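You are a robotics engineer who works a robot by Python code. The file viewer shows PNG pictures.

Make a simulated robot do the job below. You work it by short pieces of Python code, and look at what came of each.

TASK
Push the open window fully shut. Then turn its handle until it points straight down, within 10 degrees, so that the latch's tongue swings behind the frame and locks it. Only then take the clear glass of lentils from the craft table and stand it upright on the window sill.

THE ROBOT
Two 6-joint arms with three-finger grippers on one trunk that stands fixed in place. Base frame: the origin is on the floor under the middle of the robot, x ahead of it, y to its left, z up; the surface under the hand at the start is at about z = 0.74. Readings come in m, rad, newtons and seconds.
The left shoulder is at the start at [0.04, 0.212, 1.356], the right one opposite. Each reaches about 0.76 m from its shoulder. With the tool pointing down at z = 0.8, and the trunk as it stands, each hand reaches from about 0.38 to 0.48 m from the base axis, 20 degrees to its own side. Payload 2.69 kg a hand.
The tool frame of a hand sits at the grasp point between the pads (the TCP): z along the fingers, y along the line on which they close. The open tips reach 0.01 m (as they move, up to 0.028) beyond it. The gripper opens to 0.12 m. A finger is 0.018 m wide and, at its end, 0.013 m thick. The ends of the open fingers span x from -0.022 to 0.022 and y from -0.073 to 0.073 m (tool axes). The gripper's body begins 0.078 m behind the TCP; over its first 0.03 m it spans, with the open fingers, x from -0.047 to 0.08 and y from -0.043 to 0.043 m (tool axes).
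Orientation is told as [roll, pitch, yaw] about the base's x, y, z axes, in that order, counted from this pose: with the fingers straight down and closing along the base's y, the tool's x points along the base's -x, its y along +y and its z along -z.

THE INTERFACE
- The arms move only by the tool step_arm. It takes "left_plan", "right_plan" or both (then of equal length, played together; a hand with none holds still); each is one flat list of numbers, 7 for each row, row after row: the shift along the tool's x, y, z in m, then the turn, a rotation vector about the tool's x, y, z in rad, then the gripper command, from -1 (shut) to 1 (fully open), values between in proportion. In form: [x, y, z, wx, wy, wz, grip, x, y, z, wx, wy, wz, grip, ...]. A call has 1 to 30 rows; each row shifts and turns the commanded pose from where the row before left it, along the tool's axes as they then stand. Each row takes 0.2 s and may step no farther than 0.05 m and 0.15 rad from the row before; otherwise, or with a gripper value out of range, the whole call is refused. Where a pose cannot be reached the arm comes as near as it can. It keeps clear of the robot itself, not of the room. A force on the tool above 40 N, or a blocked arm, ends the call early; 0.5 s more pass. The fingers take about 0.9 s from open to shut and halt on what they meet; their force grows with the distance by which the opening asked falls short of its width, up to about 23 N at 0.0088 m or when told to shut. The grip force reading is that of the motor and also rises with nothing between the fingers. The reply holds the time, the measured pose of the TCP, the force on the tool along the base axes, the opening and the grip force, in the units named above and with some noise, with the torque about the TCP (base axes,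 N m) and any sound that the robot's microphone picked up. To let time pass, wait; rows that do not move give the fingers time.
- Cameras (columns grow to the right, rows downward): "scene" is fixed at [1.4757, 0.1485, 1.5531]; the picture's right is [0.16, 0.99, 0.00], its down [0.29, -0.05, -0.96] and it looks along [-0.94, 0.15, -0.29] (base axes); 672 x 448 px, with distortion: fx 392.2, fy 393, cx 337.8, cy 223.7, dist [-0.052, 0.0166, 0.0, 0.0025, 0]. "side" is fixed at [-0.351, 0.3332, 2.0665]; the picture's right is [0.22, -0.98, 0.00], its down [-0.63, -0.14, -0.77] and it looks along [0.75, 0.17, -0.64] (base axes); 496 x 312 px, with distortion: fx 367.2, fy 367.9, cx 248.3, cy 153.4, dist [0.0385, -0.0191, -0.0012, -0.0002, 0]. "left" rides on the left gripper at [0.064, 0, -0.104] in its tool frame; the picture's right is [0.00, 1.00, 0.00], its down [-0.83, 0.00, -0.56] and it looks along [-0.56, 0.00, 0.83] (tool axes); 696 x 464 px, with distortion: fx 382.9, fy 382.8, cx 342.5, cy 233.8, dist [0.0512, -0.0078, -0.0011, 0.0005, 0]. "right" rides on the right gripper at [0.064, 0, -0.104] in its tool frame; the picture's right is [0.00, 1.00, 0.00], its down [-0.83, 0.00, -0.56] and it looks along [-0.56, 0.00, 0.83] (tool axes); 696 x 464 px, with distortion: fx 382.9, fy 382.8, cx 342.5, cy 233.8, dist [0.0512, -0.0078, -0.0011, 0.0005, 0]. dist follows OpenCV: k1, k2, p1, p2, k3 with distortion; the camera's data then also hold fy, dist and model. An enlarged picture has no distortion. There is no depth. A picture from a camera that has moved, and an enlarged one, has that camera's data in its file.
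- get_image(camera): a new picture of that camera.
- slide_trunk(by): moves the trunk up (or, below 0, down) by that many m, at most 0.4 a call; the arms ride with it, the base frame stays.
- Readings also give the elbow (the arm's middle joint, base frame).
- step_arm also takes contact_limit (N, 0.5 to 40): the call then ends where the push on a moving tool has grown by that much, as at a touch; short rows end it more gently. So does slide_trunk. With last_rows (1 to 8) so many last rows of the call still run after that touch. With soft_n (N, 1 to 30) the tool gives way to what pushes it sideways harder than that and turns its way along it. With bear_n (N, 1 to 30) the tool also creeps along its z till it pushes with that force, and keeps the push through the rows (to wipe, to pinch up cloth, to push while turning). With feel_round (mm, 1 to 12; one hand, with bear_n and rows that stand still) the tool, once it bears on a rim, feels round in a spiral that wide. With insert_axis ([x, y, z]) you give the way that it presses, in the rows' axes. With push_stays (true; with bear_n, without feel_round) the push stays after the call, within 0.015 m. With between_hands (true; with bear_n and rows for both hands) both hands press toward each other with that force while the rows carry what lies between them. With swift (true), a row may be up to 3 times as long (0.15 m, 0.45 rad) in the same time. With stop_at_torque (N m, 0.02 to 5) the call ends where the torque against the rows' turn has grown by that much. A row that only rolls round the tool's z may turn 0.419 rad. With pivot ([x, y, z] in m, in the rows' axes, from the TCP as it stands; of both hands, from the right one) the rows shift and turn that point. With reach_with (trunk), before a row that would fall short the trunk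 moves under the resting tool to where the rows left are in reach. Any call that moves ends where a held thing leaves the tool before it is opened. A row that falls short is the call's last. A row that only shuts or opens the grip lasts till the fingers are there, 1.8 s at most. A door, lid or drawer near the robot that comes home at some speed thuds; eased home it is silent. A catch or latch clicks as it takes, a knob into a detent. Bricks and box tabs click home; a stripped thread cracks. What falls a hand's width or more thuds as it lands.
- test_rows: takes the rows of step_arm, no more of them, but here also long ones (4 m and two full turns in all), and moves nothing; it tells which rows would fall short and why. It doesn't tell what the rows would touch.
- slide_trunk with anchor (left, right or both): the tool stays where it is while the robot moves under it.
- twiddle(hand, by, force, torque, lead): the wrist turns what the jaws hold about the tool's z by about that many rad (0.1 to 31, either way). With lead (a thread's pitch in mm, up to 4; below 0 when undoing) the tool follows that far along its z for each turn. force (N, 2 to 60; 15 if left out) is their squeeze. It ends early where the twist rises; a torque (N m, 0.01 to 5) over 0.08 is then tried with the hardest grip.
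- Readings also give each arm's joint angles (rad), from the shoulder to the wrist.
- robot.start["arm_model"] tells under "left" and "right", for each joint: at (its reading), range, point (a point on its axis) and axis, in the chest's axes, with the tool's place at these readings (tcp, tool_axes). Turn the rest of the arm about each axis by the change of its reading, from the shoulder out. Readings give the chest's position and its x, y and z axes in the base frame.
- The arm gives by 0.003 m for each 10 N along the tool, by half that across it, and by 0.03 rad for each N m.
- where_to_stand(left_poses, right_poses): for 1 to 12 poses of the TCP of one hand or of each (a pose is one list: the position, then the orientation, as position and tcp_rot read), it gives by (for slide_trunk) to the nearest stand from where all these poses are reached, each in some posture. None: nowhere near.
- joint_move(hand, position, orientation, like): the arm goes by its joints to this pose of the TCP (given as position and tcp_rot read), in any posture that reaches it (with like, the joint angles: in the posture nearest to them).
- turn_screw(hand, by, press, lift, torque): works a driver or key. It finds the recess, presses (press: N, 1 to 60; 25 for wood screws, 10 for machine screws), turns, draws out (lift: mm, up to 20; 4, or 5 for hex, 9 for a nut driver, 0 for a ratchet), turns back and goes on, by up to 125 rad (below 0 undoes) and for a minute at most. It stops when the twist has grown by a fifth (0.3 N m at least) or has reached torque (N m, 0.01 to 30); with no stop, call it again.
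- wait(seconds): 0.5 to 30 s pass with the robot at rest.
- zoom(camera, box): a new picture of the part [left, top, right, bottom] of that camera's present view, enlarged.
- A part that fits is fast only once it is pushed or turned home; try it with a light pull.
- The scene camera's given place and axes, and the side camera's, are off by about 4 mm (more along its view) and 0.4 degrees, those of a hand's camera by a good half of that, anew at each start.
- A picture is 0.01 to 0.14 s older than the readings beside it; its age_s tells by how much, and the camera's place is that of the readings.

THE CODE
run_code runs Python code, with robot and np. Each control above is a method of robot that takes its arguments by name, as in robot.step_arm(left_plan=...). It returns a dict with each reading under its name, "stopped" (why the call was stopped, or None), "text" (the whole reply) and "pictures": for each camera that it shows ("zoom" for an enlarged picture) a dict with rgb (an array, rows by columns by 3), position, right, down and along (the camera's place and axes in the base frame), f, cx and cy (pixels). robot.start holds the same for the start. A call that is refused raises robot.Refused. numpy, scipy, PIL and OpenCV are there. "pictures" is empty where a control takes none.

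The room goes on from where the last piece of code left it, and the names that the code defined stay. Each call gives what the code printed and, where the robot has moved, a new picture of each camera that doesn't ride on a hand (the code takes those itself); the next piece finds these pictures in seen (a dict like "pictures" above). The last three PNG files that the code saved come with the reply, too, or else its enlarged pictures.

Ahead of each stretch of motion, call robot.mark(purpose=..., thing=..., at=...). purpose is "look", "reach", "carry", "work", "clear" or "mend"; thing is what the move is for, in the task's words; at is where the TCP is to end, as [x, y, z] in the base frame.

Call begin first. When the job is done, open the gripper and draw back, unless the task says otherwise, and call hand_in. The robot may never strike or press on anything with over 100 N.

Request:
begin()

```text
The code runs in /workdir/runs/start0.
time: 0.0
left_position: [0.5204, 0.3878, 1.2935]
left_tcp_rot: [0.0, -0.003, -0.001]
left_wrist_force: [-0.1, -0.8, 0.2]
left_torque: [0.0, 0.0, 0.02]
left_gripper_width: 0.1201
left_grip_force: 0.1
left_joint angles: [1.773, 0.335, 0.0, 0.248, -0.073, -2.005, -0.361]
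left_elbow: [0.3054, 0.3076, 1.4402]
right_position: [0.5529, -0.2115, 1.1357]
right_tcp_rot: [0.001, 0.002, 0.001]
right_wrist_force: [1.0, 0.0, -0.1]
right_torque: [0.01, 0.04, -0.01]
right_gripper_width: 0.1202
right_grip_force: 0.1
right_joint angles: [1.216, 0.0, 0.0, 0.792, 0.0, -2.011, 0.0]
right_elbow: [0.3289, -0.2118, 1.2823]
trunk travel left (down, up): [-0.483, 0.015]
chest position: [0.0002, 0.0007, 1.3553]
chest axes: [[1.0, 0.0, -0.0003], [0.0, 1.0, -0.0001], [0.0003, 0.0001, 1.0]]
at 0 s; pictures: scene, side
```

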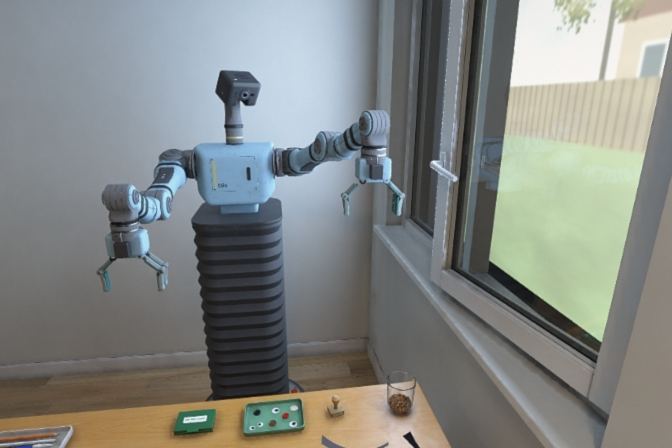

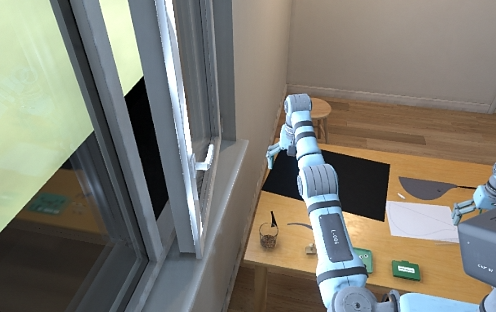

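```python
from PIL import Image
import json
print(robot.start.keys())
print(robot.start['arm_model'])
print(robot.start['text'])
def save(p,name,scale=1):
    im=Image.fromarray(p['rgb'])
    if scale!=1: im=im.resize((int(im.width*scale),int(im.height*scale)),Image.LANCZOS)
    im.save(name)
z1=robot.zoom(camera='scene',box=[380,100,560,320])
z2=robot.zoom(camera='side',box=[130,100,290,290])
z3=robot.get_image(camera='left')
for z in (z1,z2,z3):
    for k,p in z['pictures'].items(): print(k,{a:(b if a!='rgb' else b.shape) for a,b in p.items()})
save(z1['pictures']['zoom'],'a.png');save(z2['pictures']['zoom'],'b.png');save(z3['pictures']['left'],'c.png')
```

```text
dict_keys(['stopped', 'text', 'time', 'left_position', 'left_tcp_rot', 'left_wrist_force', 'left_torque', 'left_gripper_width', 'left_grip_force', 'left_joint angles', 'left_elbow', 'right_position', 'right_tcp_rot', 'right_wrist_force', 'right_torque', 'right_gripper_width', 'right_grip_force', 'right_joint angles', 'right_elbow', 'trunk travel left (down, up)', 'chest position', 'chest axes', 'pictures', 'arm_model'])
{'left': {'at': [1.77238, 0.33563, 0.0, 0.24714, -0.07295, -2.00573, -0.36059], 'range': [[-1.15192, 2.96706], [-0.40143, 2.56563], [0.0, 0.0], [0.03491, 2.51327], [-2.86234, 2.86234], [-2.00713, 2.00713], [-3.00197, 3.00197]], 'point': [[0.0397, 0.1472, 0.0001], [0.0397, 0.2119, 0.0001], [0.121, 0.2409, 0.0168], [0.3053, 0.3085, 0.0828], [0.3817, 0.3351, 0.0901], [0.5194, 0.387, 0.1589], [0.5195, 0.387, 0.1039]], 'axis': [[0.0, -1.0, -0.0001], [-0.2005, -0.0001, 0.9797], [0.0, 0.0, 0.0], [0.3227, -0.9442, 0.066], [-0.8478, -0.3194, -0.4233], [0.3525, -0.9358, 0.0], [-0.002, -0.0008, 1.0]], 'slides': [False, False, False, False, False, False, False], 'tcp': [0.5199, 0.3872, -0.0615], 'tool_axes':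 [[-1.0, 0.0002, -0.002], [0.0002, 1.0, 0.0008], [0.002, 0.0008, -1.0]]}, 'right': {'at': [1.21649, 0.00017, 0.0, 0.79273, 0.00017, -2.0101, 0.00052], 'range': [[-1.15192, 2.96706], [-0.40143, 2.56563], [0.0, 0.0], [0.03491, 2.51327], [-2.86234, 2.86234], [-2.00713, 2.00713], [-3.00197, 3.00197]], 'point': [[0.0397, -0.1475, 0.0001], [0.0397, -0.2122, 0.0001], [0.1222, -0.2122, -0.0304], [0.3242, -0.2122, -0.0755], [0.4052, -0.2122, -0.0682], [0.5522, -0.2123, 0.0008], [0.5522, -0.2122, -0.0542]], 'axis': [[0.0, -1.0, -0.0001], [-0.3466, 0.0001, -0.938], [0.0, 0.0, 0.0], [-0.0001, -1.0, -0.0001], [0.9053, -0.0001, 0.4248], [0.0, -1.0, -0.0003], [-0.0005, 0.0003, -1.0]], 'slides': [False, False, False, False, False, False, False], 'tcp': [0.5521, -0.2122, -0.2195], 'tool_axes': [[-1.0, 0.0005, 0.0005], [0.0005, 1.0, 0.0003], [-0.0005, 0.0003, -1.0]]}}
time: 0.0
left_position: [0.5204, 0.3878, 1.2935]
left_tcp_rot: [0.0, -0.003, -0.001]
left_wrist_force: [-0.1, -0.8, 0.2]
left_torque: [0.0, 0.0, 0.02]
left_gripper_width: 0.1201
left_grip_force: 0.1
left_joint angles: [1.773, 0.335, 0.0, 0.248, -0.073, -2.005, -0.361]
left_elbow: [0.3054, 0.3076, 1.4402]
right_position: [0.5529, -0.2115, 1.1357]
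right_tcp_rot: [0.001, 0.002, 0.001]
right_wrist_force: [1.0, 0.0, -0.1]
right_torque: [0.01, 0.04, -0.01]
right_gripper_width: 0.1202
right_grip_force: 0.1
right_joint angles: [1.216, 0.0, 0.0, 0.792, 0.0, -2.011, 0.0]
right_elbow: [0.3289, -0.2118, 1.2823]
trunk travel left (down, up): [-0.483, 0.015]
chest position: [0.0002, 0.0007, 1.3553]
chest axes: [[1.0, 0.0, -0.0003], [0.0, 1.0, -0.0001], [0.0003, 0.0001, 1.0]]
zoom {'position': array([1.4757, 0.1485, 1.5531]), 'right': array([0.1595, 0.9872, 0.    ]), 'down': array([ 0.2871, -0.0464, -0.9568]), 'along': array([-0.9445,  0.1526, -0.2908]), 'f': 787.5, 'cx': 67.2, 'cy': 252.0, 'age_s': 0.048, 'rgb': (448, 672, 3)}
zoom {'position': array([-0.351 ,  0.3332,  2.0665]), 'right': array([ 0.2164, -0.9763,  0.    ]), 'down': array([-0.6275, -0.1391, -0.7661]), 'along': array([ 0.7479,  0.1658, -0.6427]), 'f': 605.5, 'cx': 310.7, 'cy': 87.6, 'age_s': 0.022, 'rgb': (312, 496, 3)}
left {'position': array([0.4574, 0.3885, 1.3969]), 'right': array([0.006 , 1.    , 0.0013]), 'down': array([ 0.8303, -0.0057,  0.5574]), 'along': array([ 0.5574, -0.0023, -0.8303]), 'f': 382.9, 'cx': 342.5, 'cy': 233.8, 'fy': 382.8, 'dist': array([ 0.0512, -0.0078, -0.0011,  0.0005,  0.    ]), 'model': 'radial', 'age_s': 0.025, 'rgb': (464, 696, 3)}
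at 0 s; pictures: a.png, b.png, c.png
```

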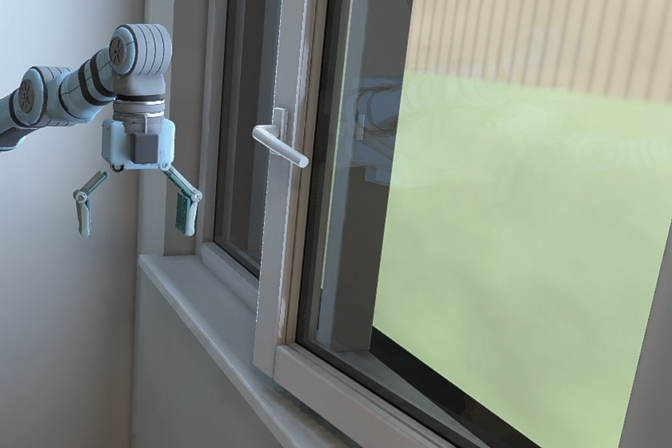

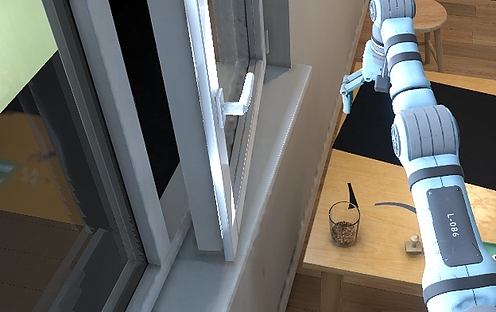

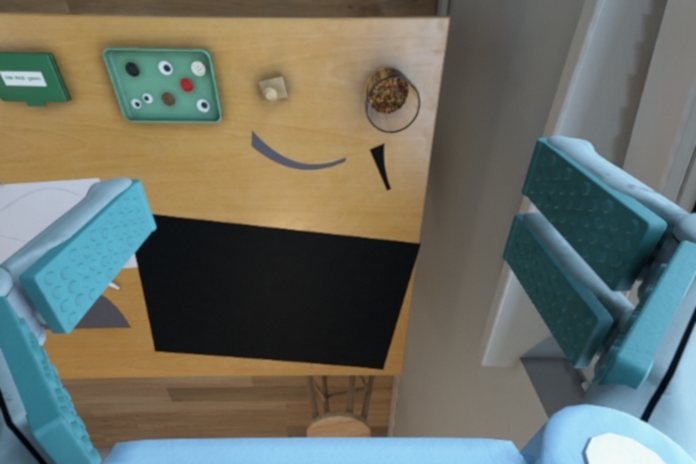

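```python
import cv2
from scipy.spatial.transform import Rotation as Rot
def ray(p,u,v):
    if 'dist' in p and p.get('dist') is not None:
        K=np.array([[p['f'],0,p['cx']],[0,p.get('fy',p['f']),p['cy']],[0,0,1]])
        x,y=cv2.undistortPoints(np.array([[[u,v]]],float),K,np.array(p['dist'],float))[0,0]
    else:
        x,y=(u-p['cx'])/p['f'],(v-p['cy'])/p['f']
    d=x*np.array(p['right'])+y*np.array(p['down'])+np.array(p['along'])
    return np.array(p['position'],float),d/np.linalg.norm(d)
def proj(p,X):
    X=np.array(X,float)-p['position']
    c=np.array([X@p['right'],X@p['down'],X@p['along']])
    if 'dist' in p and p.get('dist') is not None:
        K=np.array([[p['f'],0,p['cx']],[0,p.get('fy',p['f']),p['cy']],[0,0,1]])
        return cv2.projectPoints(c[None],np.zeros(3),np.zeros(3),K,np.array(p['dist'],float))[0][0,0]
    return np.array([p['cx']+p['f']*c[0]/c[2],p['cy']+p['f']*c[1]/c[2]])
def tri(*rays):
    A=np.zeros((3,3));b=np.zeros(3)
    for o,d in rays:
        M=np.eye(3)-np.outer(d,d);A+=M;b+=M@o
    X=np.linalg.solve(A,b)
    return X,[float(np.linalg.norm(np.cross(X-o,d))) for o,d in rays]
def hit(r,ax,val):
    o,d=r;return o+d*(val-o[ax])/d[ax]
def zm(cam,box,name=None,scale=1):
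    p=robot.zoom(camera=cam,box=box)['pictures']['zoom']
    if name: save(p,name,scale)
    return p
np.set_printoptions(precision=4,suppress=True)
L0=z3['pictures']['left']
S0=robot.start['pictures']['scene'];D0=robot.start['pictures']['side']
sh=zm('scene',[400,140,490,200],'a.png',1.5)
dh=zm('side',[165,135,245,185],'b.png',2)
sb=zm('scene',[400,240,520,320],'c.png',1.5)
for p in (sh,dh,sb): print(p['f'],p['cx'],p['cy'])
```

```text
2895.8 -459.2 622.1
2281.5 516.6 114.8
2163.7 -343.1 -88.9
at 0 s; pictures: a.png, b.png, c.png
```

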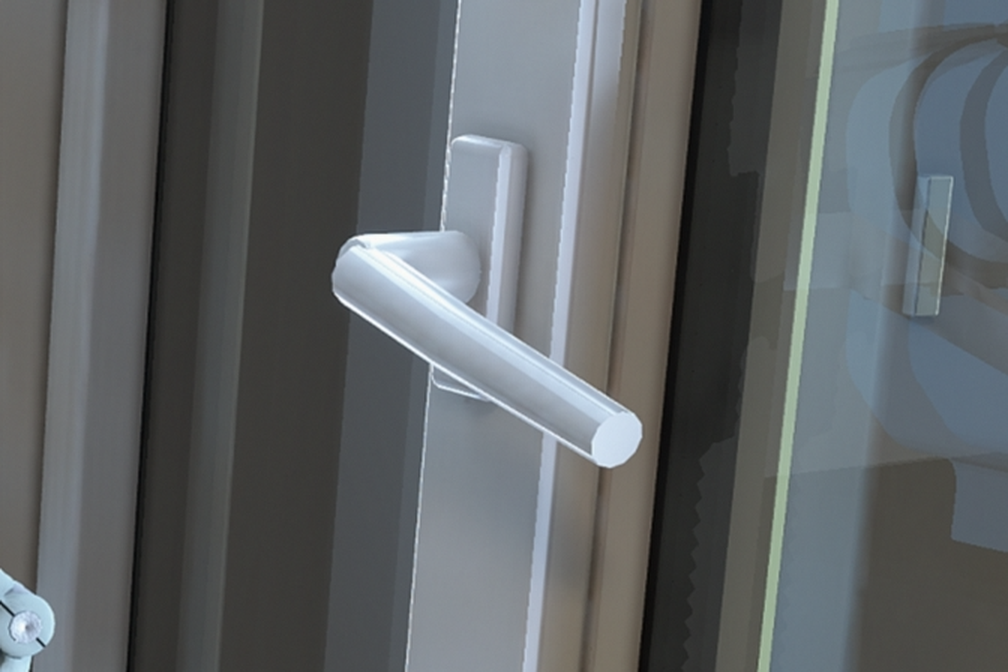

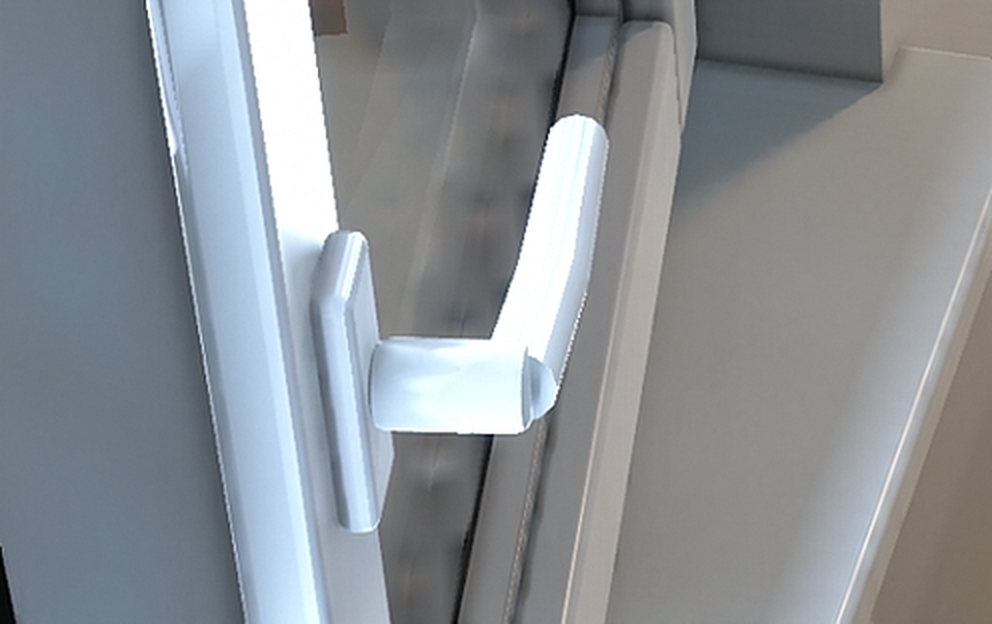

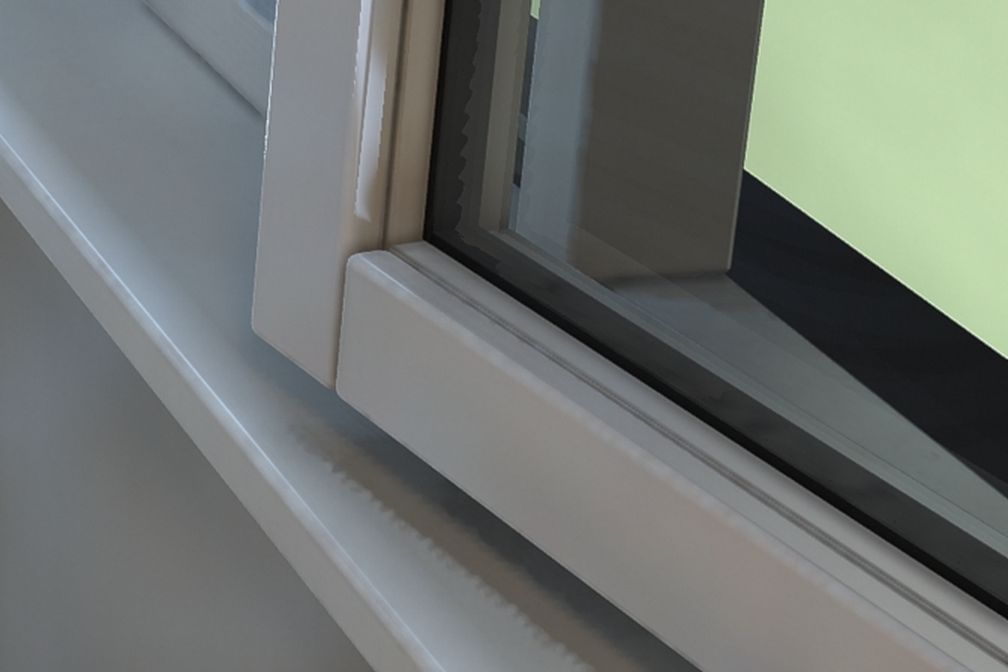

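```python
def R_(p,u,v,s): return ray(p,(u+.5)/s-.5,(v+.5)/s-.5)
print('tip',tri(R_(sh,617,438,1.5),R_(dh,579,136,2)))
print('elbow',tri(R_(sh,360,268,1.5),R_(dh,520,387,2)))
print('base',tri(R_(sh,459,267,1.5),R_(dh,380,385,2)))
print('plate top',tri(R_(sh,488,141,1.5),R_(dh,340,268,2)))
db=zm('side',[140,210,240,275],'a.png',2)
df=zm('side',[185,110,265,160],'b.png',2)
sf=zm('scene',[520,330,672,448],'c.png',1.5)
```

```text
tip (array([0.4836, 0.6336, 1.359 ]), [0.00025813357737341906, 0.00025813357737360673])
elbow (array([0.3668, 0.6115, 1.3838]), [0.001799886441731448, 0.001799886441731434])
base (array([0.3615, 0.6424, 1.3828]), [0.0014121964508423046, 0.0014121964508427116])
plate top (array([0.3611, 0.6481, 1.4164]), [0.0013242639688754525, 0.0013242639688756939])
at 0 s; pictures: a.png, b.png, c.png
```

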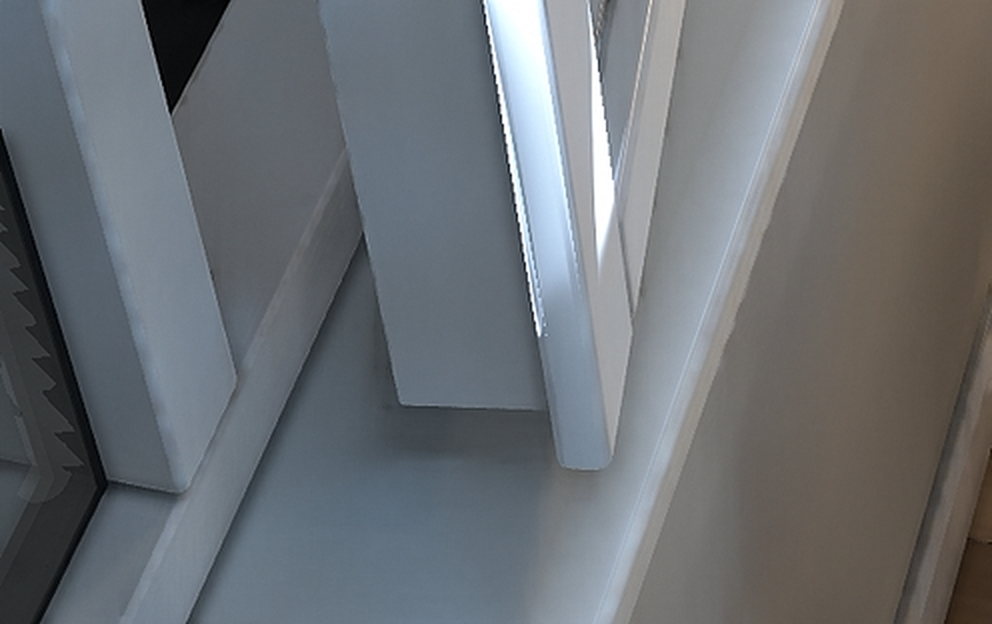

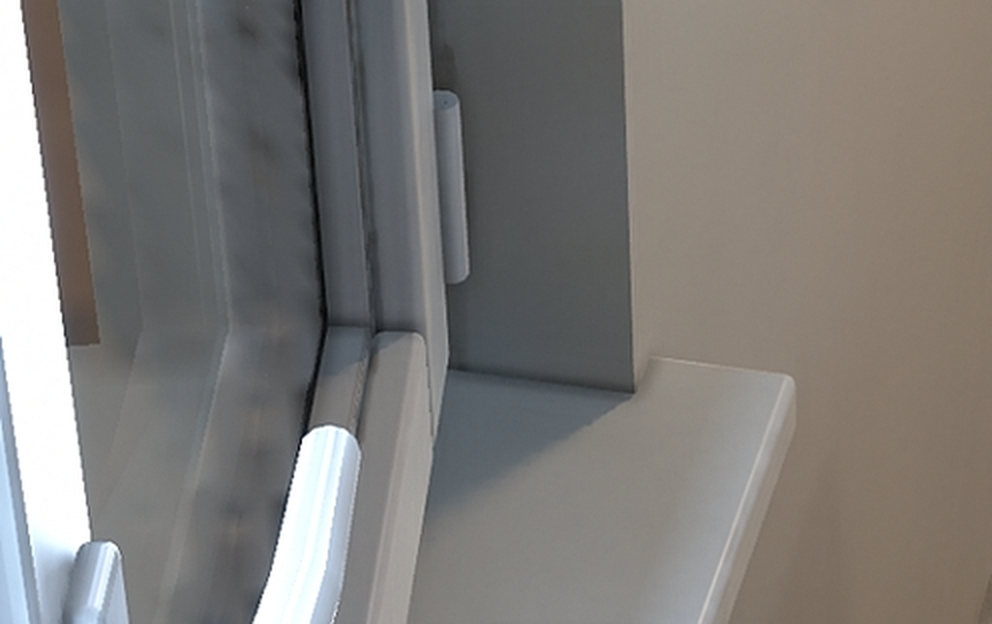

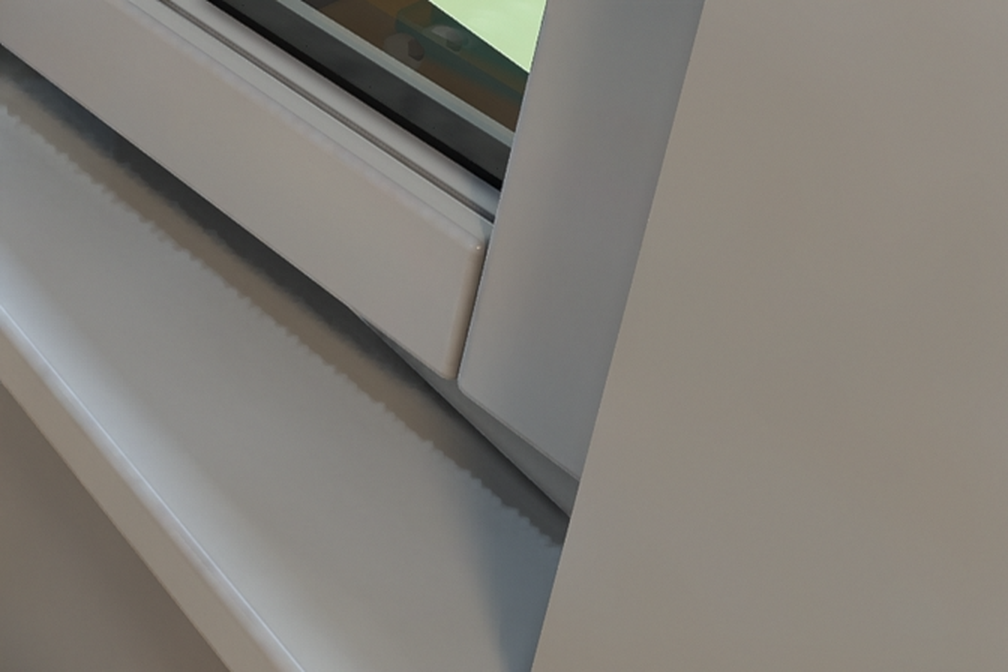

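```python
c1=tri(R_(sb,253,330,1.5),R_(db,611,466,2));print('sash bottom free corner',c1)
c2=tri(R_(sb,335,391,1.5),R_(db,634,325,2));print('stile/rail bottom',c2)
c3=tri(R_(sf,482,243,1.5),R_(df,422,338,2));print('rail top hinge end',c3)
zb=c1[0][2]
print('rail bottom hinge end',hit(R_(sf,456,382,1.5),2,zb))
print('rail top free end',hit(R_(sb,348,259,1.5),2,c3[0][2]))
# sill far corner from left camera and side
c4=tri(ray(L0,483,365),R_(df,793,378,2));print('sill corner',c4)
c5=tri(ray(L0,521,357),R_(df,633,392,2));print('reveal corner',c5)
for zs in (0.99,1.0,1.01,1.02,1.03):
    print(zs,'scene edge',hit(R_(sb,0,140,1.5),2,zs),hit(R_(sb,440,668,1.5),2,zs),hit(R_(sf,0,310,1.5),2,zs),hit(R_(sf,300,668,1.5),2,zs))
    print('   side edge',hit(R_(db,612,620,2),2,zs),hit(R_(db,828,2,2),2,zs),hit(R_(df,712,620,2),2,zs),hit(R_(df,785,385,2),2,zs))
sg=zm('scene',[360,360,450,420],'a.png',1.5)
dg=zm('side',[230,210,310,260],'b.png',2)
lg=zm('left',[330,55,450,135],'c.png',1.5)
```

```text
sash bottom free corner (array([0.3296, 0.6481, 0.9867]), [0.0026286176876127343, 0.0026286176876125847])
stile/rail bottom (array([0.3886, 0.6583, 0.9871]), [0.002446254126516779, 0.002446254126516784])
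rail top hinge end (array([0.9196, 0.7517, 1.0467]), [0.00015465468978330475, 0.00015465468978322316])
rail bottom hinge end [0.9206 0.7533 0.9867]
rail top free end [0.3948 0.6586 1.0467]
sill corner (array([1.0502, 0.6407, 0.9462]), [0.0007833431196189244, 0.0007833431196191798])
reveal corner (array([1.0198, 0.6988, 0.9523]), [0.0008916481051966271, 0.000891648105196706])
0.99 scene edge [0.1183 0.6113 0.99  ] [0.5923 0.6095 0.99  ] [0.8622 0.6067 0.99  ] [1.025 0.607 0.99 ]
   side edge [0.2683 0.6253 0.99  ] [0.5509 0.6267 0.99  ] [0.852  0.6268 0.99  ] [0.9917 0.6308 0.99  ]
1.0 scene edge [0.1424 0.6031 1.    ] [0.608  0.6013 1.    ] [0.8731 0.5986 1.    ] [1.033  0.5988 1.    ]
   side edge [0.2625 0.6226 1.    ] [0.5425 0.624  1.    ] [0.8408 0.6241 1.    ] [0.9792 0.628  1.    ]
1.01 scene edge [0.1665 0.5948 1.01  ] [0.6237 0.5932 1.01  ] [0.884  0.5904 1.01  ] [1.041  0.5907 1.01  ]
   side edge [0.2568 0.6199 1.01  ] [0.5341 0.6213 1.01  ] [0.8296 0.6213 1.01  ] [0.9667 0.6253 1.01  ]
1.02 scene edge [0.1906 0.5866 1.02  ] [0.6393 0.585  1.02  ] [0.8949 0.5823 1.02  ] [1.049  0.5825 1.02  ]
   side edge [0.251  0.6172 1.02  ] [0.5258 0.6185 1.02  ] [0.8185 0.6186 1.02  ] [0.9543 0.6225 1.02  ]
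1.03 scene edge [0.2147 0.5784 1.03  ] [0.655  0.5768 1.03  ] [0.9058 0.5742 1.03  ] [1.057  0.5744 1.03  ]
   side edge [0.2453 0.6144 1.03  ] [0.5174 0.6158 1.03  ] [0.8073 0.6159 1.03  ] [0.9418 0.6198 1.03  ]
at 0 s; pictures: a.png, b.png, c.png
```

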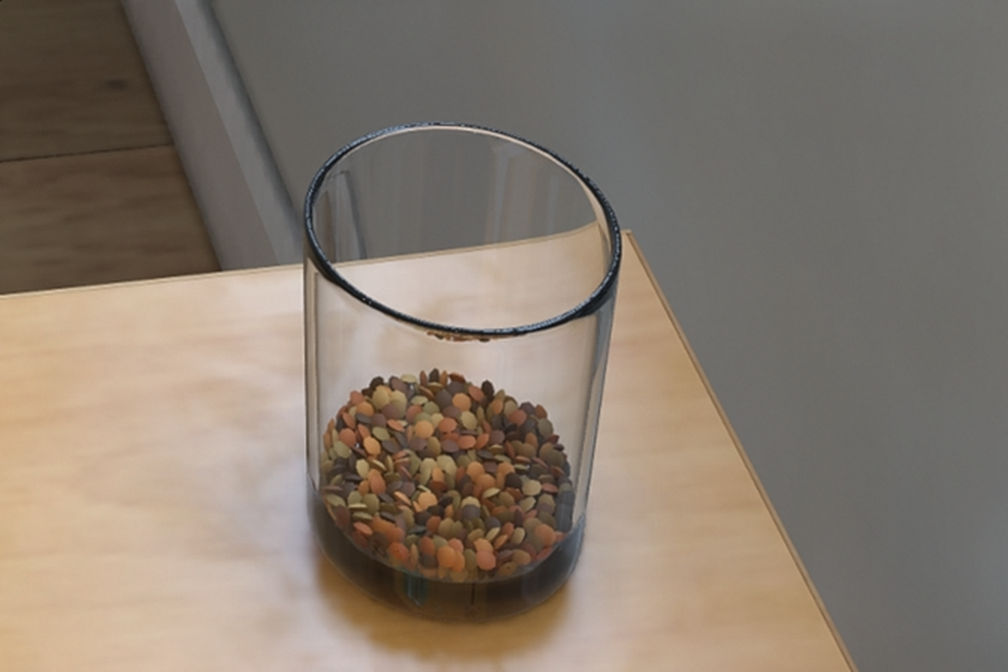

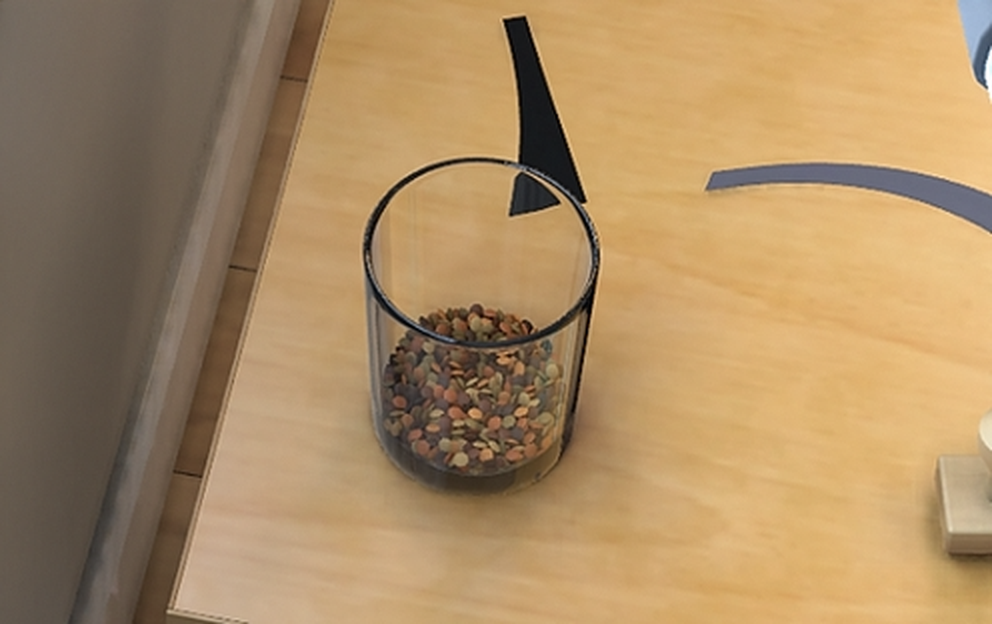

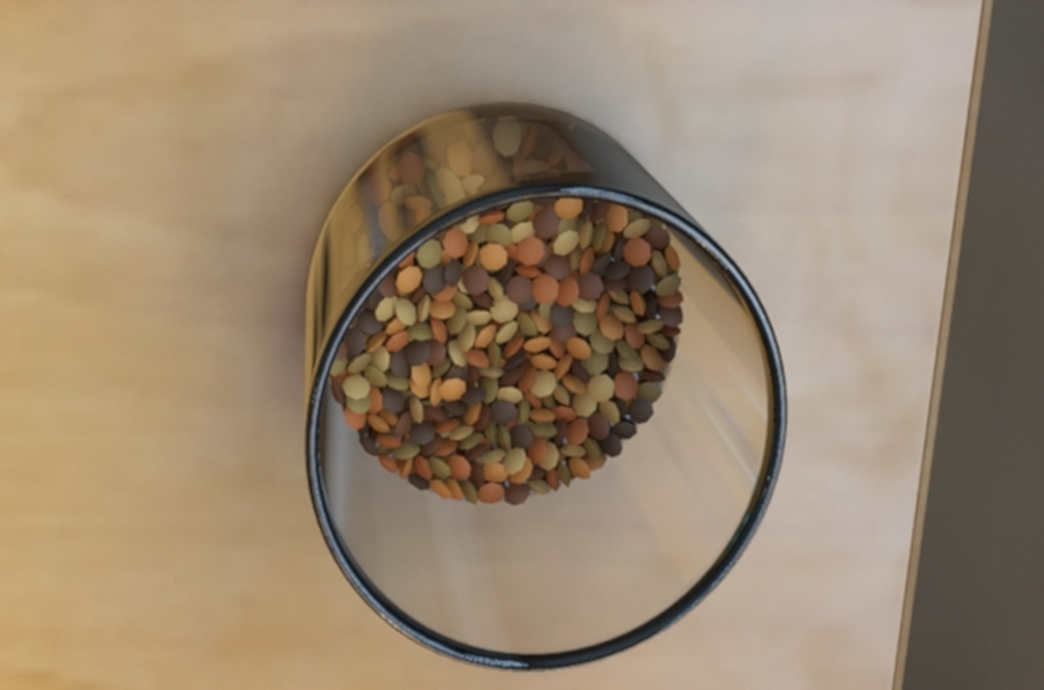

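```python
from scipy.optimize import least_squares
rim=tri(R_(sg,463,229,1.5),R_(dg,482,252,2),R_(lg,547,427,1.5));print('rim',rim)
base=tri(R_(sg,446,522,1.5),R_(dg,474,408,2),R_(lg,500,301,1.5));print('base',base)
print('table corner',tri(R_(sg,630,231,1.5),R_(dg,168,610,2),ray(L0,449,16)))
zr=rim[0][2]
for p,s,pts in ((lg,1.5,[(306,440),(788,410),(570,185),(520,670)]),(sg,1.5,[(304,215),(622,245),(435,123),(490,335)]),(dg,2,[(363,252),(601,252),(480,157),(485,348)])):
    P=np.array([hit(R_(p,u,v,s),2,zr) for u,v in pts])
    f=least_squares(lambda q:np.hypot(P[:,0]-q[0],P[:,1]-q[1])-q[2],[.6,.45,.04]);print(f.x,f.fun)
for p,s,pts in ((lg,1.5,[(306,300),(510,102),(370,160),(630,150)]),(sg,1.5,[(310,520),(450,618),(582,545),(360,590)]),(dg,2,[(378,445),(470,494),(572,440)])):
  for zt in (0.74,):
    P=np.array([hit(R_(p,u,v,s),2,zt) for u,v in pts])
    f=least_squares(lambda q:np.hypot(P[:,0]-q[0],P[:,1]-q[1])-q[2],[.6,.45,.04]);print('base',f.x,f.fun)
for zs in (0.94,0.95,0.96):
    print(zs,'scene edge',hit(R_(sb,0,140,1.5),2,zs),hit(R_(sb,440,668,1.5),2,zs),hit(R_(sf,0,310,1.5),2,zs),hit(R_(sf,300,668,1.5),2,zs))
    print('   side edge',hit(R_(db,612,620,2),2,zs),hit(R_(db,828,2,2),2,zs),hit(R_(df,712,620,2),2,zs),hit(R_(df,785,385,2),2,zs))
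    print('   frame foot',hit(R_(db,190,620,2),2,zs),hit(R_(db,362,235,2),2,zs),hit(R_(sf,570,517,1.5),2,zs),hit(R_(sf,360,316,1.5),2,zs),hit(R_(sb,260,115,1.5),2,zs))
print('hinge', [hit(R_(df,447,98,2),0,x) for x in (0.97,0.98,0.99)])
save(zm('scene',[330,0,672,230]),'a.png',1.5)
save(zm('scene',[330,200,672,448]),'b.png',1.5)
save(zm('scene',[320,100,440,225]),'c.png',1.5)
```

```text
rim (array([0.6165, 0.4616, 0.8305]), [0.0026053181975781597, 0.0024745395517476376, 0.002624435412086361])
base (array([0.6177, 0.4617, 0.7421]), [0.002080511405682383, 0.002794947441671224, 0.0027932101362024616])
table corner (array([0.5161, 0.5475, 0.7395]), [0.002994705622849404, 0.0024119745067039907, 0.003535759585922255])
[0.6155 0.4609 0.0399] [ 0.0001  0.0001 -0.0001 -0.0001]
[0.6163 0.4641 0.0394] [ 0.  0. -0. -0.]
[0.6192 0.46   0.0402] [-0. -0.  0.  0.]
base [0.6161 0.4613 0.0359] [-0. -0.  0.  0.]
base [0.6149 0.4643 0.0351] [-0.0002 -0.0004  0.0001  0.0005]
base [0.6231 0.4611 0.0376] [ 0. -0.  0.]
0.94 scene edge [-0.0022  0.6524  0.94  ] [0.5138 0.6505 0.94  ] [0.8077 0.6474 0.94  ] [0.9849 0.6477 0.94  ]
   side edge [0.2971 0.6389 0.94  ] [0.5928 0.6403 0.94  ] [0.9078 0.6404 0.94  ] [1.054  0.6446 0.94  ]
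   frame foot [0.2646 0.7855 0.94  ] [0.4372 0.787  0.94  ] [0.9423 0.7915 0.94  ] [0.8349 0.793  0.94  ] [-0.0143  0.7964  0.94  ]
0.95 scene edge [0.0219 0.6442 0.95  ] [0.5295 0.6423 0.95  ] [0.8186 0.6393 0.95  ] [0.9929 0.6395 0.95  ]
   side edge [0.2913 0.6361 0.95  ] [0.5844 0.6376 0.95  ] [0.8967 0.6377 0.95  ] [1.0416 0.6419 0.95  ]
   frame foot [0.2591 0.7814 0.95  ] [0.4302 0.783  0.95  ] [0.951 0.781 0.95 ] [0.8453 0.7825 0.95  ] [0.01   0.7858 0.95  ]
0.96 scene edge [0.046  0.6359 0.96  ] [0.5452 0.6341 0.96  ] [0.8295 0.6311 0.96  ] [1.0009 0.6314 0.96  ]
   side edge [0.2855 0.6334 0.96  ] [0.576  0.6349 0.96  ] [0.8855 0.635  0.96  ] [1.0291 0.6391 0.96  ]
   frame foot [0.2536 0.7774 0.96  ] [0.4232 0.779  0.96  ] [0.9597 0.7705 0.96  ] [0.8558 0.772  0.96  ] [0.0343 0.7753 0.96  ]
hinge [array([0.97  , 0.7527, 1.1192]), array([0.98  , 0.7559, 1.112 ]), array([0.99  , 0.7591, 1.1049])]
at 0 s; pictures: a.png, b.png, c.png
```

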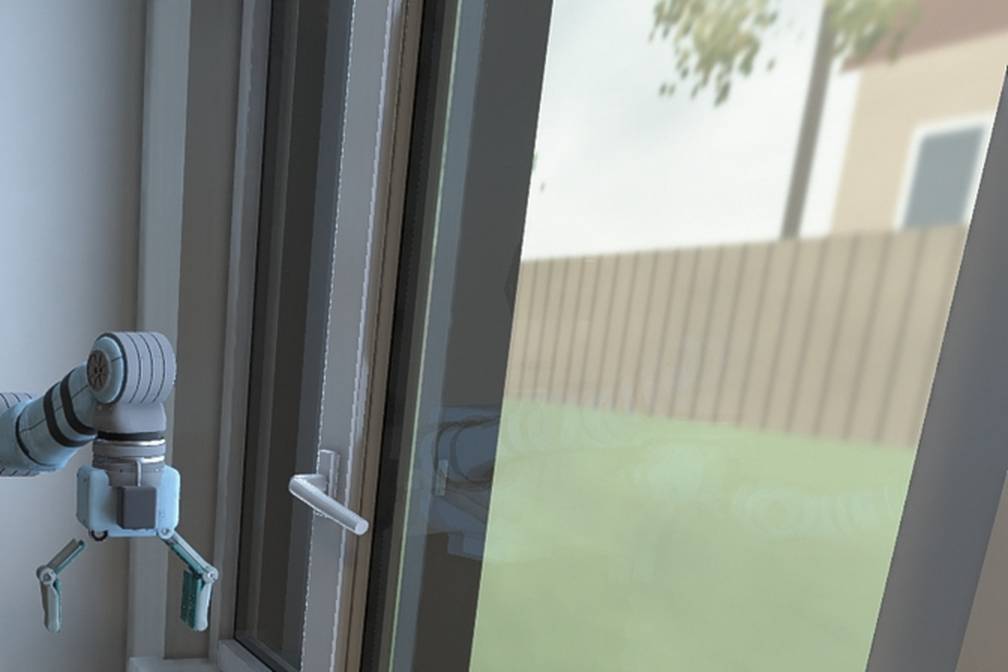

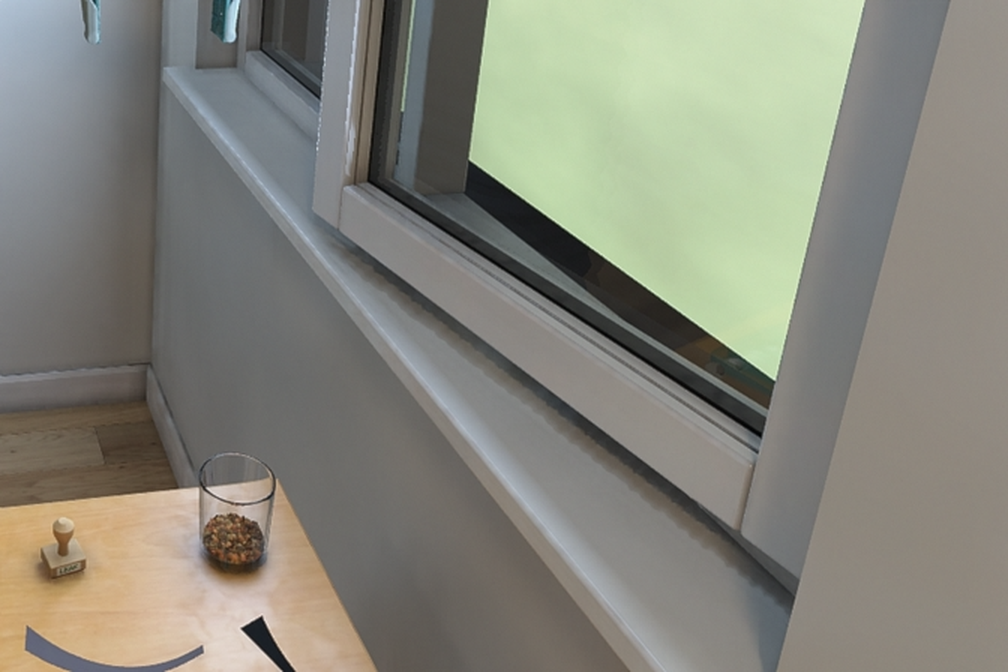

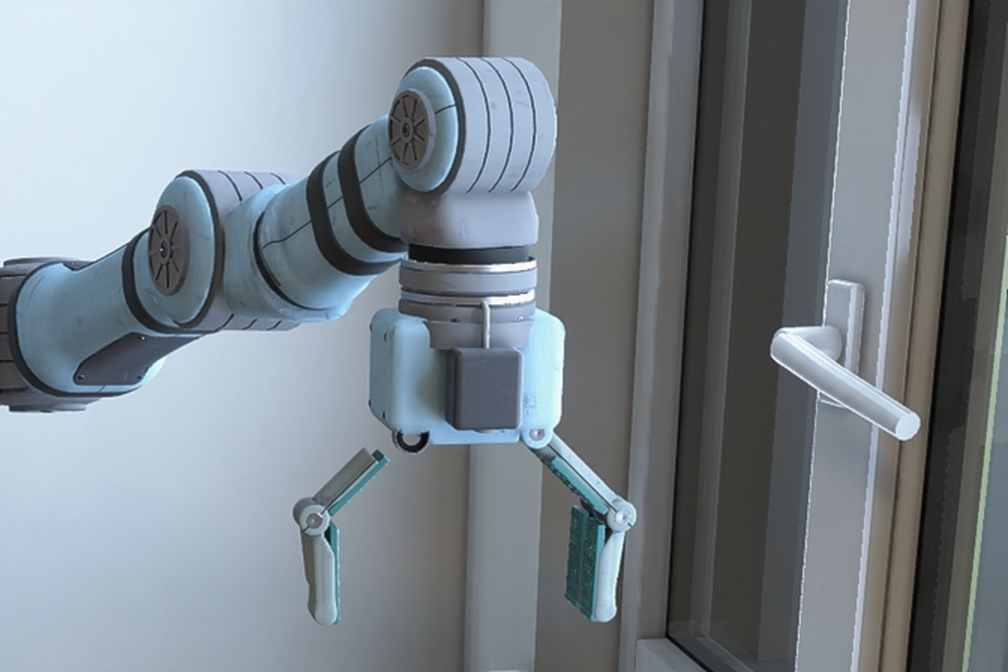

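```python
AM=robot.start['arm_model']['left']
q_at=np.array(AM['at']);PT=np.array(AM['point']);AX=np.array(AM['axis']);RNG=np.array(AM['range'])
T0=np.array(AM['tcp']);RT0=np.array(AM['tool_axes']).T
idx=[0,1,3,4,5,6]
RB=np.diag([-1.,1,-1])
def rpy2R(r): return Rot.from_euler('xyz',r).as_matrix()@RB
def R2rpy(R): return Rot.from_matrix(R@RB.T).as_euler('xyz')
def fk(q,cz=1.3553,full=False):
    R=np.eye(3);t=np.array([0.0002,0.0007,cz]);pts=[]
    for i in idx:
        pts.append(R@PT[i]+t)
        a=AX[i]/np.linalg.norm(AX[i])
        Ri=Rot.from_rotvec(a*(q[i]-q_at[i])).as_matrix()
        t=t+R@(PT[i]-Ri@PT[i]);R=R@Ri
    if full: return R@T0+t,R@RT0,np.array(pts)
    return R@T0+t,R@RT0
def ik(p,R,q0,cz=1.3553):
    def f(x):
        q=np.zeros(7);q[idx]=x
        pp,RR=fk(q,cz)
        return np.r_[pp-p,0.2*Rot.from_matrix(RR@R.T).as_rotvec()]
    x0=np.clip(np.array(q0)[idx],RNG[idx,0]+1e-4,RNG[idx,1]-1e-4)
    s=least_squares(f,x0,bounds=(RNG[idx,0],RNG[idx,1]))
    q=np.zeros(7);q[idx]=s.x
    return q,np.linalg.norm(s.fun)
def allik(p,R,cz=1.3553,n=25):
    rs=np.random.RandomState(0);out=[]
    for k in range(n):
        q,e=ik(np.array(p),R,rs.uniform(RNG[:,0],RNG[:,1]),cz)
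        if e<1e-3 and not any(np.abs(q-o).max()<0.05 for o in out): out.append(q)
    return out
def frame(z,x):
    z=np.array(z,float);z/=np.linalg.norm(z);x=np.array(x,float);x-=z*(x@z);x/=np.linalg.norm(x)
    return np.c_[x,np.cross(z,x),z]
HINGE=np.array([0.985,0.757,0])
def Rz(a): return Rot.from_euler('z',a).as_matrix()
hub_open=np.array([0.3668,0.6115,1.3835])
hub_c=HINGE+Rz(-np.radians(10))@(hub_open-HINGE);print(hub_c)
def hpose(op,ang,r=0.06,back=0.0):
    op=np.radians(op);ang=np.radians(ang)
    l=np.array([np.cos(ang),0,-np.sin(ang)])
    p=hub_c+r*l-np.array([0,back,0])
    return HINGE+Rz(op)@(p-HINGE),Rz(op)@frame([0,1,0],-l)
for a in [(10,12,0.06,0.08),(10,12),(0,12),(0,50),(0,90),(0,90,0.06,0.08)]:
    p,R=hpose(*a);print(a,p,R2rpy(R));[print('   ',q) for q in allik(p,R)]
def gR(yaw,pitch):
    y,p=np.radians([yaw,pitch]);return frame([np.cos(y)*np.cos(p),np.sin(y)*np.cos(p),-np.sin(p)],[0,0,1])
for yaw,pit,cz in [(30,20,1.1),(45,20,1.1),(45,30,1.1),(60,30,1.05)]:
    print('glass',yaw,pit,cz);[print('   ',q) for q in allik([0.617,0.4615,0.795],gR(yaw,pit),cz)]
for x,yaw,pit,cz in [(0.5,80,20,1.1),(0.5,80,30,1.1),(0.55,70,30,1.1)]:
    print('sill',yaw,pit,cz);[print('   ',q) for q in allik([x,0.70,1.005],gR(yaw,pit),cz)]
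```

```text
[0.3509 0.7211 1.3835]
(10, 12, 0.06, 0.08) [0.4385 0.5429 1.371 ] [1.5708 0.2094 0.1745]
    [ 0.9845  0.3085  0.      1.3481 -1.391  -1.6289 -0.9813]
    [0.9843 0.3083 0.     1.3482 1.7503 1.629  2.1602]
(10, 12) [0.4246 0.6217 1.371 ] [1.5708 0.2094 0.1745]
    [ 0.9876  0.5085  0.      1.2515 -1.197  -1.5508 -0.9066]
    [0.9873 0.5083 0.     1.2518 1.9444 1.551  2.2349]
(0, 12) [0.4096 0.7211 1.371 ] [1.5708 0.2094 0.    ]
    [ 0.8981  0.8005  0.      1.2193 -0.8018 -1.3211 -0.858 ]
    [0.8978 0.8004 0.     1.2197 2.3398 1.3214 2.2836]
    [-0.8143  2.3408  0.      1.2198 -2.3401  1.3215 -2.7869]
    [-0.8146  2.3409  0.      1.2192  0.8018 -1.321   0.3546]
(0, 50) [0.3895 0.7211 1.3375] [1.5708 0.8727 0.    ]
    [ 0.7092  0.8735  0.      1.3354 -0.7109 -1.3911 -1.4297]
    [0.7089 0.8735 0.     1.3359 2.4306 1.3914 1.7119]
    [-0.8121  2.2678  0.      1.3354  0.7109 -1.391  -0.2138]
    [-0.8118  2.2677  0.      1.336  -2.4309  1.3915  2.9278]
solution.py:74: UserWarning: Gimbal lock detected. Setting third angle to zero since it is not possible to uniquely determine all angles.
(0, 90) [0.3509 0.7211 1.3235] [1.5708 1.5708 0.    ]
    [-0.6616  2.093   0.      1.5225 -2.6188  1.529   2.2078]
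    [0.4569 1.0481 0.     1.5224 2.6185 1.5289 1.1375]
    [ 0.4572  1.0481  0.      1.522  -0.5231 -1.5285 -2.0042]
    [-0.6621  2.0933  0.      1.5219  0.5231 -1.5285 -0.9336]
(0, 90, 0.06, 0.08) [0.3509 0.6411 1.3235] [1.5708 1.5708 0.    ]
    [-0.6524  2.2364  0.      1.8056 -2.4624  1.7549  2.3694]
    [0.4477 0.9047 0.     1.8056 2.4619 1.7548 0.9758]
    [ 0.448   0.9047  0.      1.8052 -0.6794 -1.7545 -2.1657]
    [-0.6528  2.2365  0.      1.8051  0.6794 -1.7545 -0.7721]
glass 30 20 1.1
    [0.5227 0.3504 0.     1.1139 2.7622 0.5703 0.7322]
    [ 0.5228  0.3504  0.      1.1136 -0.3793 -0.5701 -2.4093]
glass 45 20 1.1
    [0.6436 0.2276 0.     0.9539 2.3277 0.7499 1.1021]
    [ 0.6438  0.2277  0.      0.9535 -0.8139 -0.7498 -2.0394]
glass 45 30 1.1
    [0.7052 0.2561 0.     0.9773 2.6104 0.8954 0.865 ]
    [ 0.7054  0.2562  0.      0.9768 -0.5311 -0.8951 -2.2765]
glass 60 30 1.05
    [0.9019 0.1768 0.     0.8277 2.3781 1.1255 1.0623]
    [ 0.9022  0.1769  0.      0.827  -0.7634 -1.1251 -2.0791]
sill 80 20 1.1
    [1.0773 0.6372 0.     0.8198 2.4888 1.1815 0.9378]
    [ 1.0776  0.6372  0.      0.8191 -0.6529 -1.1811 -2.2036]
sill 80 30 1.1
    [1.2425 0.6434 0.     0.6577 2.5813 1.2268 0.8409]
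    [ 1.243   0.6434  0.      0.6568 -0.5605 -1.2262 -2.3005]
sill 70 30 1.1
at 0 s; pictures: none, as the robot has not moved
```

```python
from scipy.spatial.transform import Slerp
import warnings;warnings.filterwarnings('ignore')
last=robot.start
def cur(): return np.array(last['left_position']),rpy2R(last['left_tcp_rot'])
def gw(w): return float(np.clip(w/0.06-1,-1,1))
def rows(poses,start=None):
    p,R=start if start is not None else cur();out=[]
    for pp,RR,g in poses:
        out+=list(R.T@(pp-p))+list(Rot.from_matrix(R.T@RR).as_rotvec())+[g];p,R=pp,RR
    return [float(x) for x in out]
def ease(n,ramp=0.3):
    t=(np.arange(n)+.5)/n;v=np.minimum(1,np.minimum(t,1-t)/ramp);s=np.cumsum(v);return s/s[-1]
def slerp(Ra,Rb,s): return Ra@Rot.from_rotvec(s*Rot.from_matrix(Ra.T@Rb).as_rotvec()).as_matrix()
def bez(P,s):
    P=[np.array(p,float) for p in P]
    while len(P)>1: P=[a*(1-s)+b*s for a,b in zip(P[:-1],P[1:])]
    return P[0]
def check(poses,q=None,cz=None):
    q=np.array(last['left_joint angles']) if q is None else q
    cz=last['chest position'][2] if cz is None else cz
    for p,R,g in poses:
        q,e=ik(p,R,q,cz);pts=fk(q,cz,True)[2]
        print(p,q[idx].round(2),round(e,4),'elb',pts[2].round(3),'wr',pts[4].round(3))
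    return q
def mx(pl):
    a=np.array(pl).reshape(-1,7);return len(a),np.linalg.norm(a[:,:3],axis=1).max(),np.linalg.norm(a[:,3:6],axis=1).max()
p0,R0=cur();p1,R1=hpose(10,12,0.07,0.07)
P=[p0,p0+[-0.015,0.055,0.0],p1-R1[:,2]*0.05-[0,0,0.01],p1]
poses=[(bez(P,s),slerp(R0,R1,s),gw(0.12-0.055*s)) for s in ease(16,0.25)]
check(poses);pl=rows(poses);print(mx(pl))
print(robot.test_rows(left_plan=pl)['text'])
```

```text
[0.5199 0.3895 1.2935] [ 1.77  0.33  0.26 -0.09 -2.01 -0.37] 0.0002 elb [0.306 0.308 1.437] wr [0.52  0.386 1.514]
[0.5183 0.3947 1.2938] [ 1.76  0.32  0.26 -0.14 -2.01 -0.38] 0.0011 elb [0.307 0.306 1.436] wr [0.522 0.381 1.514]
[0.5153 0.4034 1.2951] [ 1.75  0.31  0.28 -0.22 -2.01 -0.4 ] 0.0028 elb [0.31  0.301 1.434] wr [0.525 0.373 1.514]
[0.5103 0.4158 1.2984] [ 1.74  0.29  0.31 -0.34 -2.01 -0.44] 0.0055 elb [0.312 0.296 1.43 ] wr [0.528 0.362 1.512]
[0.5037 0.4301 1.3039] [ 1.71  0.27  0.35 -0.47 -2.01 -0.48] 0.0092 elb [0.316 0.29  1.423] wr [0.532 0.352 1.509]
[0.4965 0.4445 1.3108] [ 1.67  0.25  0.41 -0.61 -2.01 -0.53] 0.0129 elb [0.32  0.285 1.412] wr [0.534 0.342 1.504]
[0.4888 0.4589 1.3188] [ 1.61  0.24  0.51 -0.74 -2.01 -0.6 ] 0.016 elb [0.323 0.282 1.394] wr [0.535 0.334 1.496]
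[0.481  0.4733 1.3275] [ 1.49  0.23  0.73 -0.89 -2.01 -0.72] 0.0157 elb [0.327 0.28  1.359] wr [0.528 0.325 1.482]
[0.4734 0.4875 1.3363] [ 1.35  0.23  1.   -1.02 -2.01 -0.87] 0.006 elb [0.324 0.281 1.319] wr [0.509 0.316 1.468]
[0.4661 0.5016 1.3449] [ 1.27  0.24  1.11 -1.11 -1.96 -0.95] 0.0 elb [0.32  0.283 1.299] wr [0.5   0.314 1.455]
[0.4595 0.5154 1.3529] [ 1.21  0.25  1.18 -1.19 -1.88 -0.98] 0.0 elb [0.315 0.286 1.281] wr [0.496 0.315 1.437]
[0.4538 0.5288 1.3599] [ 1.14  0.27  1.23 -1.26 -1.79 -0.99] 0.0 elb [0.309 0.291 1.264] wr [0.491 0.319 1.417]
[0.4499 0.5403 1.3648] [ 1.08  0.29  1.26 -1.31 -1.71 -0.98] 0.0 elb [0.301 0.297 1.249] wr [0.488 0.326 1.397]
[0.4477 0.5482 1.3674] [ 1.04  0.31  1.27 -1.35 -1.65 -0.96] 0.0 elb [0.295 0.302 1.239] wr [0.486 0.332 1.382]
[0.4467 0.5529 1.3686] [ 1.02  0.32  1.27 -1.37 -1.62 -0.94] 0.0 elb [0.291 0.305 1.233] wr [0.485 0.336 1.372]
[0.4464 0.5545 1.3689] [ 1.01  0.33  1.27 -1.37 -1.61 -0.93] 0.0 elb [0.29  0.306 1.231] wr [0.485 0.337 1.369]
(16, np.float64(0.018481878149743978), np.float64(0.13097164137747017))
left hand would fall short: row 4, 5, 6, 7, 8, 9, 10, 11, 12, 13, 14 (row 4: joint 3 at its end (1 is at the shoulder); short by 0.014 m and 0.122 rad; another posture of the arm reaches the last pose; with reach_with the robot looks for a place from which the rows are in reach)
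at 0 s; pictures: scene, side
```

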